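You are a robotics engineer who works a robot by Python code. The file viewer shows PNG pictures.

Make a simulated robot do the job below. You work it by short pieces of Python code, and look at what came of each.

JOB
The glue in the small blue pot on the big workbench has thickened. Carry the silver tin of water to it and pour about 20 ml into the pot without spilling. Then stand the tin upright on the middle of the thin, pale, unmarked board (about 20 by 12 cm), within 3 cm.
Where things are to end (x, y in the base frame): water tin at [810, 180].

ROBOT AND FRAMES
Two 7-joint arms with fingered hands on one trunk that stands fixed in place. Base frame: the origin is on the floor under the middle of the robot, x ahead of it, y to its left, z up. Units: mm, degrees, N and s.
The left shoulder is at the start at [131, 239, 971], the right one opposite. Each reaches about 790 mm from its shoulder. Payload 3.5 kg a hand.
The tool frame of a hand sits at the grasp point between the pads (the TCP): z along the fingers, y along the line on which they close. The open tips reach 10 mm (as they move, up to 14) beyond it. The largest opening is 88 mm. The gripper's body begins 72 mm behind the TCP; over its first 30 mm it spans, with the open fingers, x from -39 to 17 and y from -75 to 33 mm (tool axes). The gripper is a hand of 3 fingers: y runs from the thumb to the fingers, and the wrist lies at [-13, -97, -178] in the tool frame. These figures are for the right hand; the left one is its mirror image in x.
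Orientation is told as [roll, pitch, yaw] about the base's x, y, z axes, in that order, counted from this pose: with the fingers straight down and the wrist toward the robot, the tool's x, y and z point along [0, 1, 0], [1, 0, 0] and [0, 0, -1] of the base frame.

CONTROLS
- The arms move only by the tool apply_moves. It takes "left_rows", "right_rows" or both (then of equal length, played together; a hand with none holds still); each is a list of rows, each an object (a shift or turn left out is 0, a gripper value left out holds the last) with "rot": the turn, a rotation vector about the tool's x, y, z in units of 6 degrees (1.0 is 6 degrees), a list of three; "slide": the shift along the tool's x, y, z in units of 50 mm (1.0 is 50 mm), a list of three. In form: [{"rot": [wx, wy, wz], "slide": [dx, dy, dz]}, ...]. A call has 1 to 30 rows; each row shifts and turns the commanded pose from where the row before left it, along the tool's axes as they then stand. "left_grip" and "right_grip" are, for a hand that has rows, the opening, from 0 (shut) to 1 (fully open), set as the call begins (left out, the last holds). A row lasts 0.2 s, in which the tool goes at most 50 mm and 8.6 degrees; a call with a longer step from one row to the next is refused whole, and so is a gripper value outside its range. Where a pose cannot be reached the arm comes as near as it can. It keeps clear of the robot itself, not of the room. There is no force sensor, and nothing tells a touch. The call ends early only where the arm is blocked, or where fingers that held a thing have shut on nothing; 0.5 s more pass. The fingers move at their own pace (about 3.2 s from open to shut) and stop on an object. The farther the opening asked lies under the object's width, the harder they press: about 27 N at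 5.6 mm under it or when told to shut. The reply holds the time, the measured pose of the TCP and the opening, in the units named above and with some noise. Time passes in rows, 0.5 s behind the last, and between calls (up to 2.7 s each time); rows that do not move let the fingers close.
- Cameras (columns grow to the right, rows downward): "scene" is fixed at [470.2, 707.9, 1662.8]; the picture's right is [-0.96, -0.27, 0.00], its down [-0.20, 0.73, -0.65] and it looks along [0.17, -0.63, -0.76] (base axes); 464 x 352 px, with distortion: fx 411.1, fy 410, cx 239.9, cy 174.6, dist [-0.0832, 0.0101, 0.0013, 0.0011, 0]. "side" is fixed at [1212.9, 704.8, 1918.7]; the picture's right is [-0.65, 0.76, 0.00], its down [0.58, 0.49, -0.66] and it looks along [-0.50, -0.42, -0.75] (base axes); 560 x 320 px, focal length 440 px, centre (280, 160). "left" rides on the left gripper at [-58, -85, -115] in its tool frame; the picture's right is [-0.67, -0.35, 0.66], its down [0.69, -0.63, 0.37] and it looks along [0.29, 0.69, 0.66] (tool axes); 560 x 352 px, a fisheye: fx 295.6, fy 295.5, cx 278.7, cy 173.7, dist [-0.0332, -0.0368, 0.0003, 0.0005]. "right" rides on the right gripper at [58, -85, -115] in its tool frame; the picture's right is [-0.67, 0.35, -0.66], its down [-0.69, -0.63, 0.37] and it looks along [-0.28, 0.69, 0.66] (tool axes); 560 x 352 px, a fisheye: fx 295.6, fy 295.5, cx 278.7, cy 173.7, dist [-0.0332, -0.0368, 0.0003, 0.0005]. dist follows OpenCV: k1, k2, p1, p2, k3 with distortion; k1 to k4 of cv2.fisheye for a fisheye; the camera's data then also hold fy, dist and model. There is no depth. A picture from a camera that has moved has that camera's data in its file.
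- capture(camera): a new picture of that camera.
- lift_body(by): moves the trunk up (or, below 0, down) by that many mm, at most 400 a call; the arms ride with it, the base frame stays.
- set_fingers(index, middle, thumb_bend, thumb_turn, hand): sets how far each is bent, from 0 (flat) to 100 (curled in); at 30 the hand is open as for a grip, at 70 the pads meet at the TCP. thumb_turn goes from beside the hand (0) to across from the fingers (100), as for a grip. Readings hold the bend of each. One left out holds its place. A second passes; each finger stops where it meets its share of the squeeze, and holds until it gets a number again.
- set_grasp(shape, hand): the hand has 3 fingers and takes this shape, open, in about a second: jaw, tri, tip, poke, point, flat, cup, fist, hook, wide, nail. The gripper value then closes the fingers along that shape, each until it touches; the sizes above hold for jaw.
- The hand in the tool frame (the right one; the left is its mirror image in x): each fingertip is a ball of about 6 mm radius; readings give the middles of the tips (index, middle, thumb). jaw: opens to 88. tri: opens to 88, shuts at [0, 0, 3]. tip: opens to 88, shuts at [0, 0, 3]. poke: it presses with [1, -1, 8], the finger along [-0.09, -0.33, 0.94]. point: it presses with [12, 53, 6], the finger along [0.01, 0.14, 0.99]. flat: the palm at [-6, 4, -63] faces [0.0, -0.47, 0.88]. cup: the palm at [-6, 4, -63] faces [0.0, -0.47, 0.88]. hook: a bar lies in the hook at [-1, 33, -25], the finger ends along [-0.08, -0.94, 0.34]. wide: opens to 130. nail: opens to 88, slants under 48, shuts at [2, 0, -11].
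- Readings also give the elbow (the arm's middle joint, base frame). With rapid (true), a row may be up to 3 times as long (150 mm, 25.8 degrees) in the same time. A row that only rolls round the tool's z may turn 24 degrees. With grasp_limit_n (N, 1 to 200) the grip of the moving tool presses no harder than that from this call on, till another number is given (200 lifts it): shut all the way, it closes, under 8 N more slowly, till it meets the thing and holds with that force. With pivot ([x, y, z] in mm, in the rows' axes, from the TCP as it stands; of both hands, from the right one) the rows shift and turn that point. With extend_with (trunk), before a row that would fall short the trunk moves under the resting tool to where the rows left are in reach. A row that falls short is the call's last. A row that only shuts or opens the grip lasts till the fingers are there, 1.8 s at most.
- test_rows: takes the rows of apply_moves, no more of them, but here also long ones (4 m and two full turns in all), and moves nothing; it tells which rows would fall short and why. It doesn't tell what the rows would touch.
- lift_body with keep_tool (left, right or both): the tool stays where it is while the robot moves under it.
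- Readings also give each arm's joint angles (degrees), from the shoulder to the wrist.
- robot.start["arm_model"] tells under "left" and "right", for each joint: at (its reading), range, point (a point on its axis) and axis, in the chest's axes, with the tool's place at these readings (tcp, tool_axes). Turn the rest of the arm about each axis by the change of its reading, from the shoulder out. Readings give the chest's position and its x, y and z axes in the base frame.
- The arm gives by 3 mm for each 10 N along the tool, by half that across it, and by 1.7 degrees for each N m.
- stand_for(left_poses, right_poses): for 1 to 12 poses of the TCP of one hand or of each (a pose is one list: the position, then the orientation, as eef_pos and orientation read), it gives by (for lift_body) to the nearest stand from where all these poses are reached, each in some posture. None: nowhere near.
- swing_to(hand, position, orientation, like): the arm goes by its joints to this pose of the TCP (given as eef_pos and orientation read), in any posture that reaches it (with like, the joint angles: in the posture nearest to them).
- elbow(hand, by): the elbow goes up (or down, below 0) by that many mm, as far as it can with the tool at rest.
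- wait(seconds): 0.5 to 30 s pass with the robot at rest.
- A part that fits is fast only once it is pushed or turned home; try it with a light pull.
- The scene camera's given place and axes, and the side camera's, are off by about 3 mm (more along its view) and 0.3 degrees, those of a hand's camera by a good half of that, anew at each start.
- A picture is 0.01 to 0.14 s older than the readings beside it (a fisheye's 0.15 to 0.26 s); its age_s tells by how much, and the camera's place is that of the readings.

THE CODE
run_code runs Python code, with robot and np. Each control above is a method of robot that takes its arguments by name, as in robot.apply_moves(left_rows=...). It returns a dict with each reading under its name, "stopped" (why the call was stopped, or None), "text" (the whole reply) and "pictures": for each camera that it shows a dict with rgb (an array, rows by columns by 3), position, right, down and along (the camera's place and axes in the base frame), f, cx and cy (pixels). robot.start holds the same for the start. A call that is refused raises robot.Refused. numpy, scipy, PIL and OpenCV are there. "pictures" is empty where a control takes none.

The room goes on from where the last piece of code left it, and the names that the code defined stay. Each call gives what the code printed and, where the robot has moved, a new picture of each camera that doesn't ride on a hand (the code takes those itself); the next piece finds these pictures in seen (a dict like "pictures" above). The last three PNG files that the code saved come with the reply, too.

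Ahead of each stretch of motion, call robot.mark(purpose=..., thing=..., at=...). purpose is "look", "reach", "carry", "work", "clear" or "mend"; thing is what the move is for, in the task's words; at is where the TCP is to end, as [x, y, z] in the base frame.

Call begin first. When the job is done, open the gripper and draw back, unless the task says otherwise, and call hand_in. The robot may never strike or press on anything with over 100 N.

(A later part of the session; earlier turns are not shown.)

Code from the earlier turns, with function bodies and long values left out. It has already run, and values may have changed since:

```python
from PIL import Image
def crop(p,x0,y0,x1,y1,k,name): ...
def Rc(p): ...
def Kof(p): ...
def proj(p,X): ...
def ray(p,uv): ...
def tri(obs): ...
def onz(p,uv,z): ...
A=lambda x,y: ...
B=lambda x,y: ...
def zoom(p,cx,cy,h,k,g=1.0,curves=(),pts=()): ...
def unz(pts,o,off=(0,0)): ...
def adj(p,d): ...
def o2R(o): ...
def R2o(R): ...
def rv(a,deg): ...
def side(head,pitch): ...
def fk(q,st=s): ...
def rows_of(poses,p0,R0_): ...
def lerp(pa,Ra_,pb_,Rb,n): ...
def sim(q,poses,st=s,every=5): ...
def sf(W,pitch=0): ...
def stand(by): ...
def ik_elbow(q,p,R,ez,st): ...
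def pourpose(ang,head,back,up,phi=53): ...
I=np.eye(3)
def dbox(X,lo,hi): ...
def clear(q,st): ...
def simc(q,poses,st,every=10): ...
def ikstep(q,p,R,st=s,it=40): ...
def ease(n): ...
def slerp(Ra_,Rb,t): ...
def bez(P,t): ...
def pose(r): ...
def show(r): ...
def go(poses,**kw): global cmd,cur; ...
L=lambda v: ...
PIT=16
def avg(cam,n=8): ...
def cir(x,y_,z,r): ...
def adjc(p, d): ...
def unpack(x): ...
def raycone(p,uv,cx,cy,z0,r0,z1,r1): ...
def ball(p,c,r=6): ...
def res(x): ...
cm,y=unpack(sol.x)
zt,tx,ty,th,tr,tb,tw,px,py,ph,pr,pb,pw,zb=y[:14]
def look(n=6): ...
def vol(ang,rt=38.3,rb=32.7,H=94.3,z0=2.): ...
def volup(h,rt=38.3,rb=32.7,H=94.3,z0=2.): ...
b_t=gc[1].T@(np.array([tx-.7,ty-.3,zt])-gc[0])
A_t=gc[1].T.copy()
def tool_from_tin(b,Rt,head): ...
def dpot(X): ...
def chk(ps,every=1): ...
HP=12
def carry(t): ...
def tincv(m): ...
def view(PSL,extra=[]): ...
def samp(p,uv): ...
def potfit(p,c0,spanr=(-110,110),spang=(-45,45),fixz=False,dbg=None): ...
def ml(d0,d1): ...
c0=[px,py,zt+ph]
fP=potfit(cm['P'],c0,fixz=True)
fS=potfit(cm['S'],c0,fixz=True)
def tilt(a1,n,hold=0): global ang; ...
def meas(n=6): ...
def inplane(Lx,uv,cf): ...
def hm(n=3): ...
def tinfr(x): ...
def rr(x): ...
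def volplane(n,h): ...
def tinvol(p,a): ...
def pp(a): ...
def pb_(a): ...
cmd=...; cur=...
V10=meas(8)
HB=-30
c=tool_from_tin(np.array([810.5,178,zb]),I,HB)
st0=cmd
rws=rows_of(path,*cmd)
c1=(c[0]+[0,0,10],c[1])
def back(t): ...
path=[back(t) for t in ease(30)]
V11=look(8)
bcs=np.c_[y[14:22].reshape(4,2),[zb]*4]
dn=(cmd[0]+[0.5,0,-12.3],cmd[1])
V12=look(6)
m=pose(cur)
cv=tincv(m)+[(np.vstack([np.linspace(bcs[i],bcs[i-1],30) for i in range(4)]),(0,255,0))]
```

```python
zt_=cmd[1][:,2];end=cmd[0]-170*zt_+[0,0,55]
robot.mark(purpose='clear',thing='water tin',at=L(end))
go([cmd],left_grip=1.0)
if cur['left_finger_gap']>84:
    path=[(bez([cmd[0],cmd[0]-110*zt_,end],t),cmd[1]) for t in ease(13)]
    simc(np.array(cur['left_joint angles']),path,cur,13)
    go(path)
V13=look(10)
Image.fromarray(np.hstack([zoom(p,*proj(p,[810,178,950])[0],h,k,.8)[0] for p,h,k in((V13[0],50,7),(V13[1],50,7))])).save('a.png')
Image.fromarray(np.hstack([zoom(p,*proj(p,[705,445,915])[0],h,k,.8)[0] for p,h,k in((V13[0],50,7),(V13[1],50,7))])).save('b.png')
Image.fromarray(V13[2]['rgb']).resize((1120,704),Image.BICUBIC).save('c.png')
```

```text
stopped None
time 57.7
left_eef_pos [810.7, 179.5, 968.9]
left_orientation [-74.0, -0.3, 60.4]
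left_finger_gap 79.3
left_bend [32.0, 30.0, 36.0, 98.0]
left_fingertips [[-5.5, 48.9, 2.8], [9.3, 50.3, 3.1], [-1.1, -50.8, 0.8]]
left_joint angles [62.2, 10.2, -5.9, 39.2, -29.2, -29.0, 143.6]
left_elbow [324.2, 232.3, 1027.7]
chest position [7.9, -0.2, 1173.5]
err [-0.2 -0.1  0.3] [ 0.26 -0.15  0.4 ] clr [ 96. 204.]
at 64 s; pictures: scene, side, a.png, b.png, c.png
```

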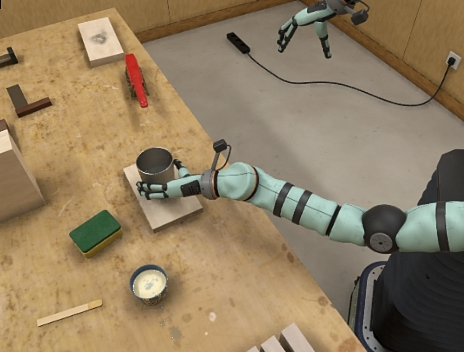

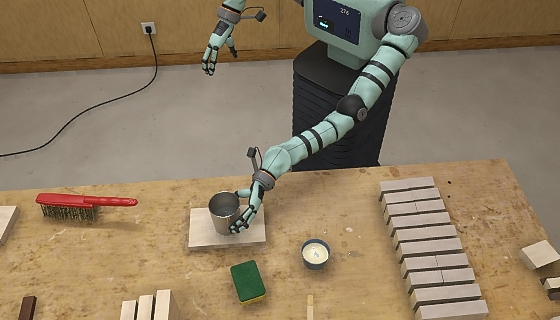

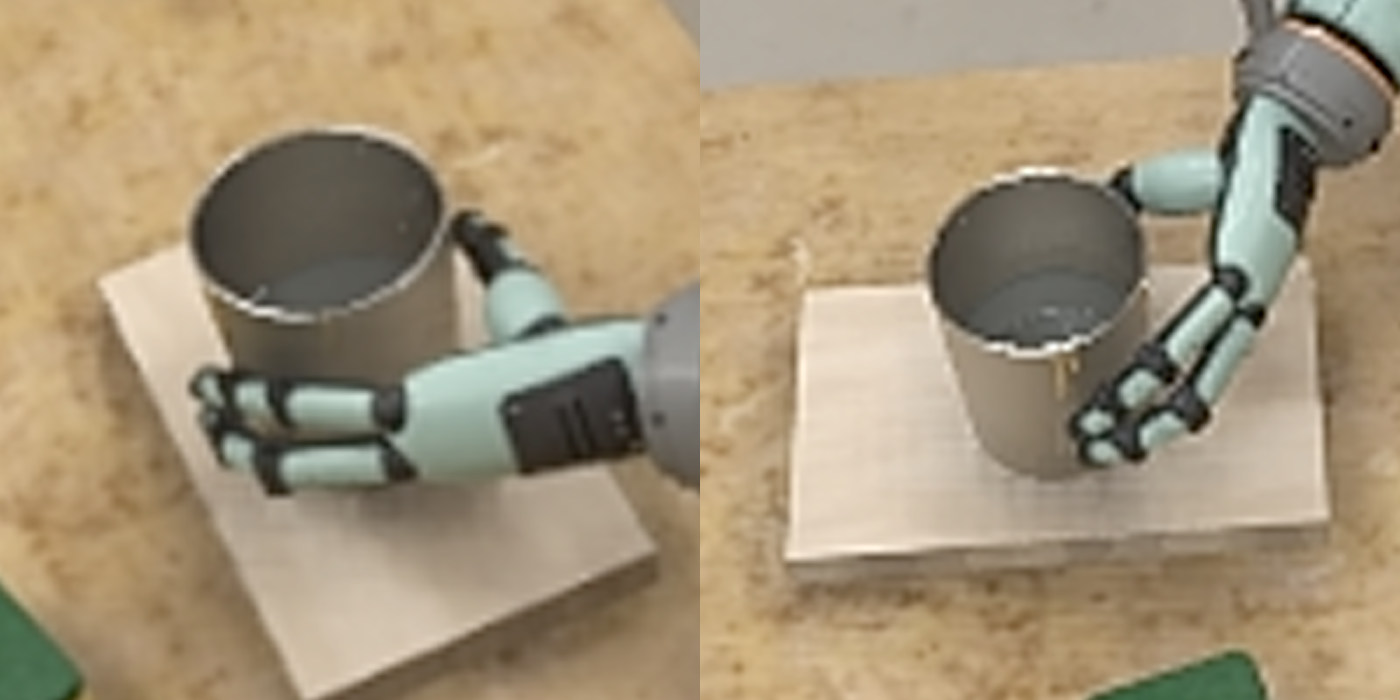

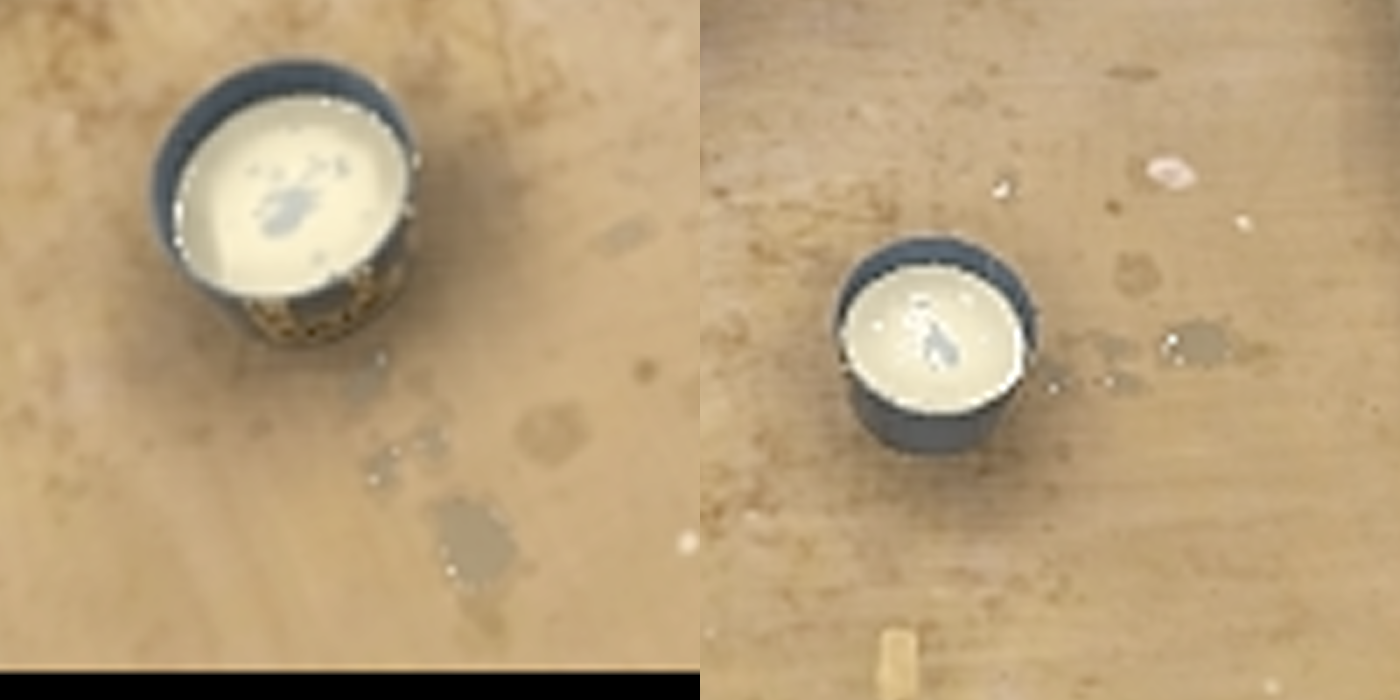

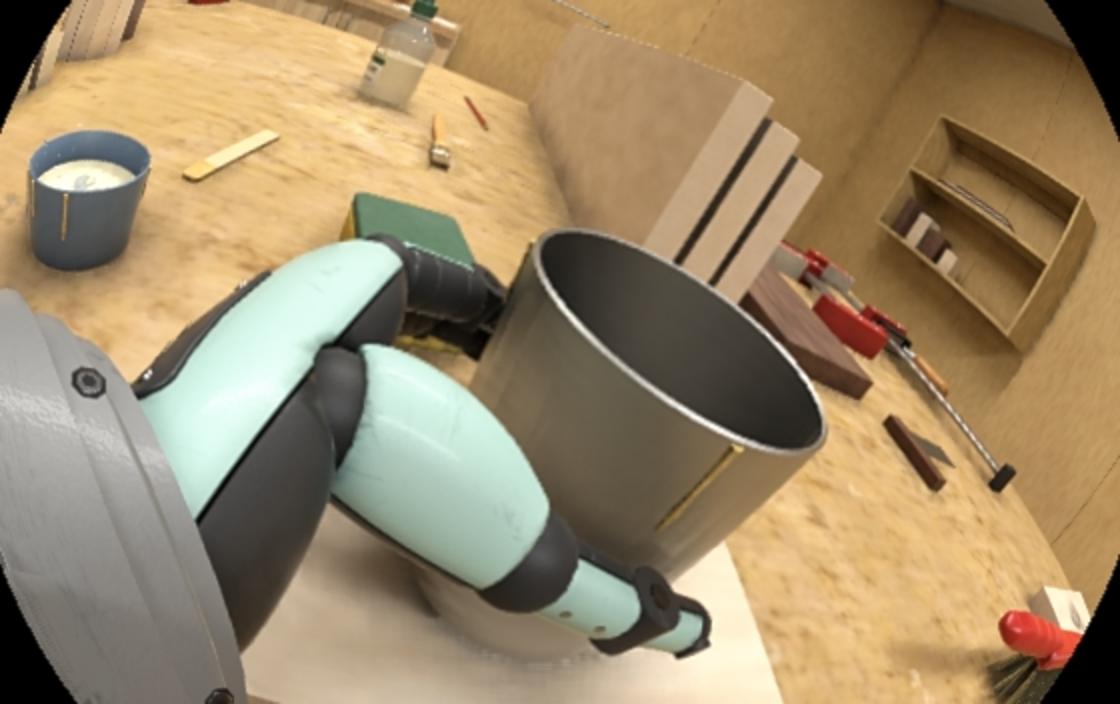

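```python
robot.mark(purpose='clear',thing='water tin',at=L(end))
path=[(bez([cmd[0],cmd[0]-110*zt_,end],t),cmd[1]) for t in ease(13)]
simc(np.array(cur['left_joint angles']),path,cur,13)
go(path)
V14=look(8);cv=[(cir(810.5,178,zb+th,tr)[::2],(255,0,0)),(cir(810.5,178,zb,tb)[::2],(255,0,0))]
Image.fromarray(np.hstack([zoom(p,*proj(p,[810,178,950])[0],h,k,.8,cv)[0] for p,h,k in((V14[0],50,7),(V14[1],50,7))])).save('a.png')
Image.fromarray(V14[2]['rgb']).resize((1120,704),Image.BICUBIC).save('c.png')
```

```text
[ 38.  22.  -0. 101.  15. -67. 123.] 0.0 E [239. 326. 948.] W [ 470.  265. 1107.] clr [ 93. 157.]
stopped None
time 68.3
left_eef_pos [667.6, 261.4, 1070.7]
left_orientation [-74.0, -0.3, 60.4]
left_finger_gap 79.2
left_bend [32.0, 30.0, 36.0, 97.0]
left_fingertips [[-5.5, 48.9, 2.8], [9.3, 50.3, 3.1], [0.6, -49.2, 0.3]]
left_joint angles [37.2, 21.6, -0.7, 102.4, 14.7, -68.4, 123.5]
left_elbow [233.2, 325.3, 949.3]
chest position [7.6, 0.4, 1173.3]
err [-1.8  0.1  0.3] [ 0.26 -0.15  0.4 ] clr [109. 163.]
at 74 s; pictures: scene, side, a.png, c.png
```

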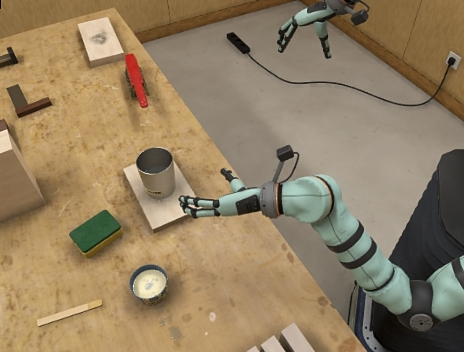

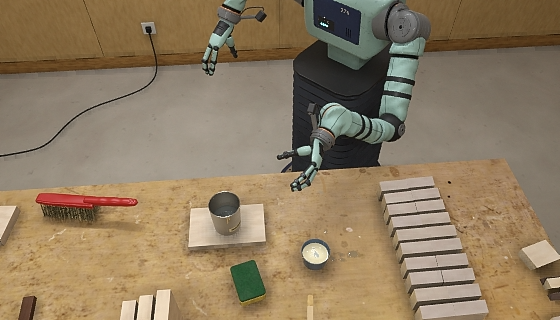

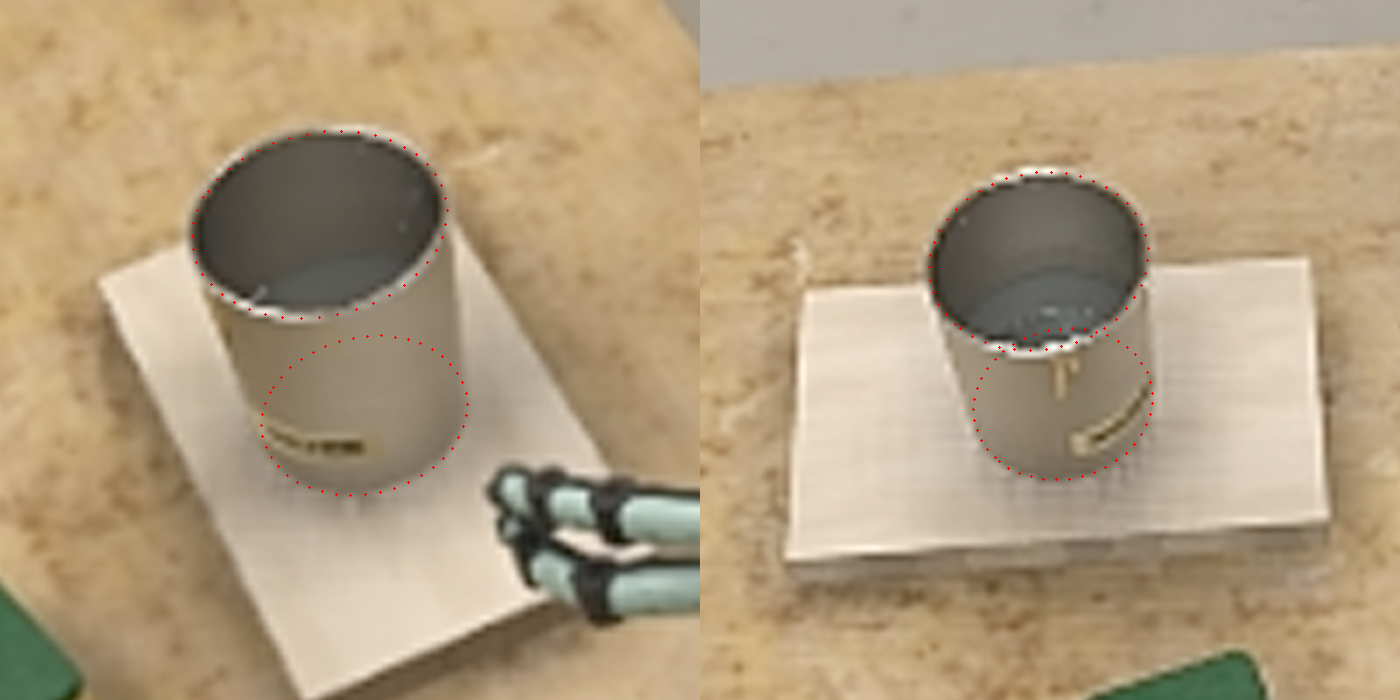

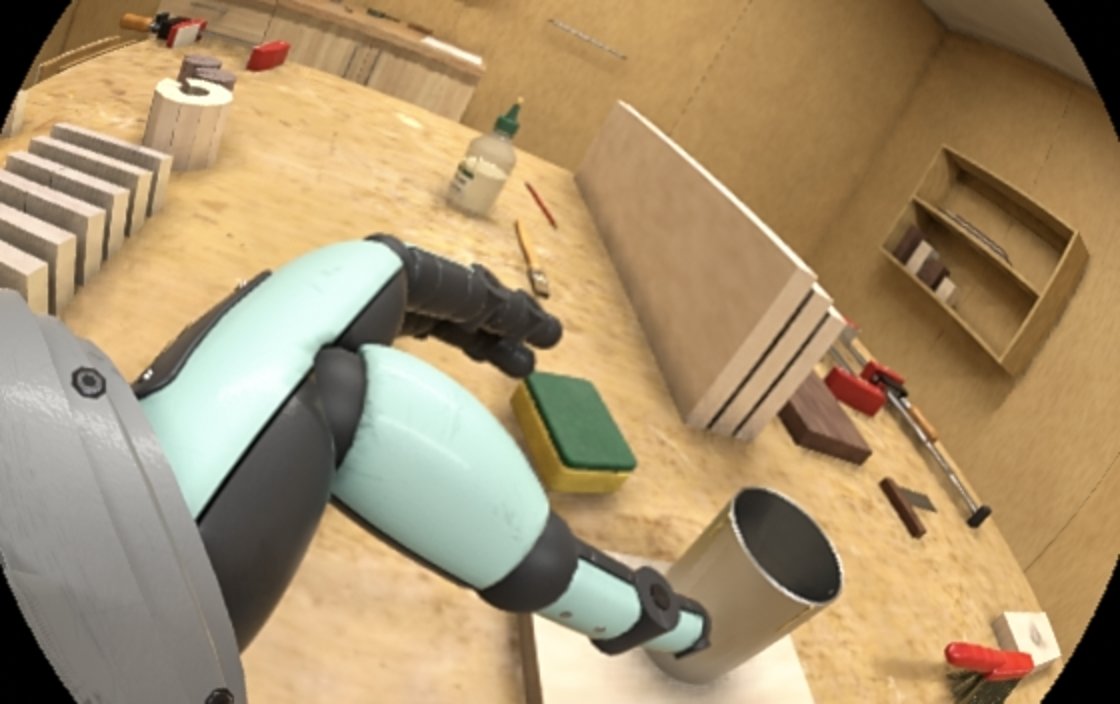

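Request:
hand_in()

```text
Handed in.
```

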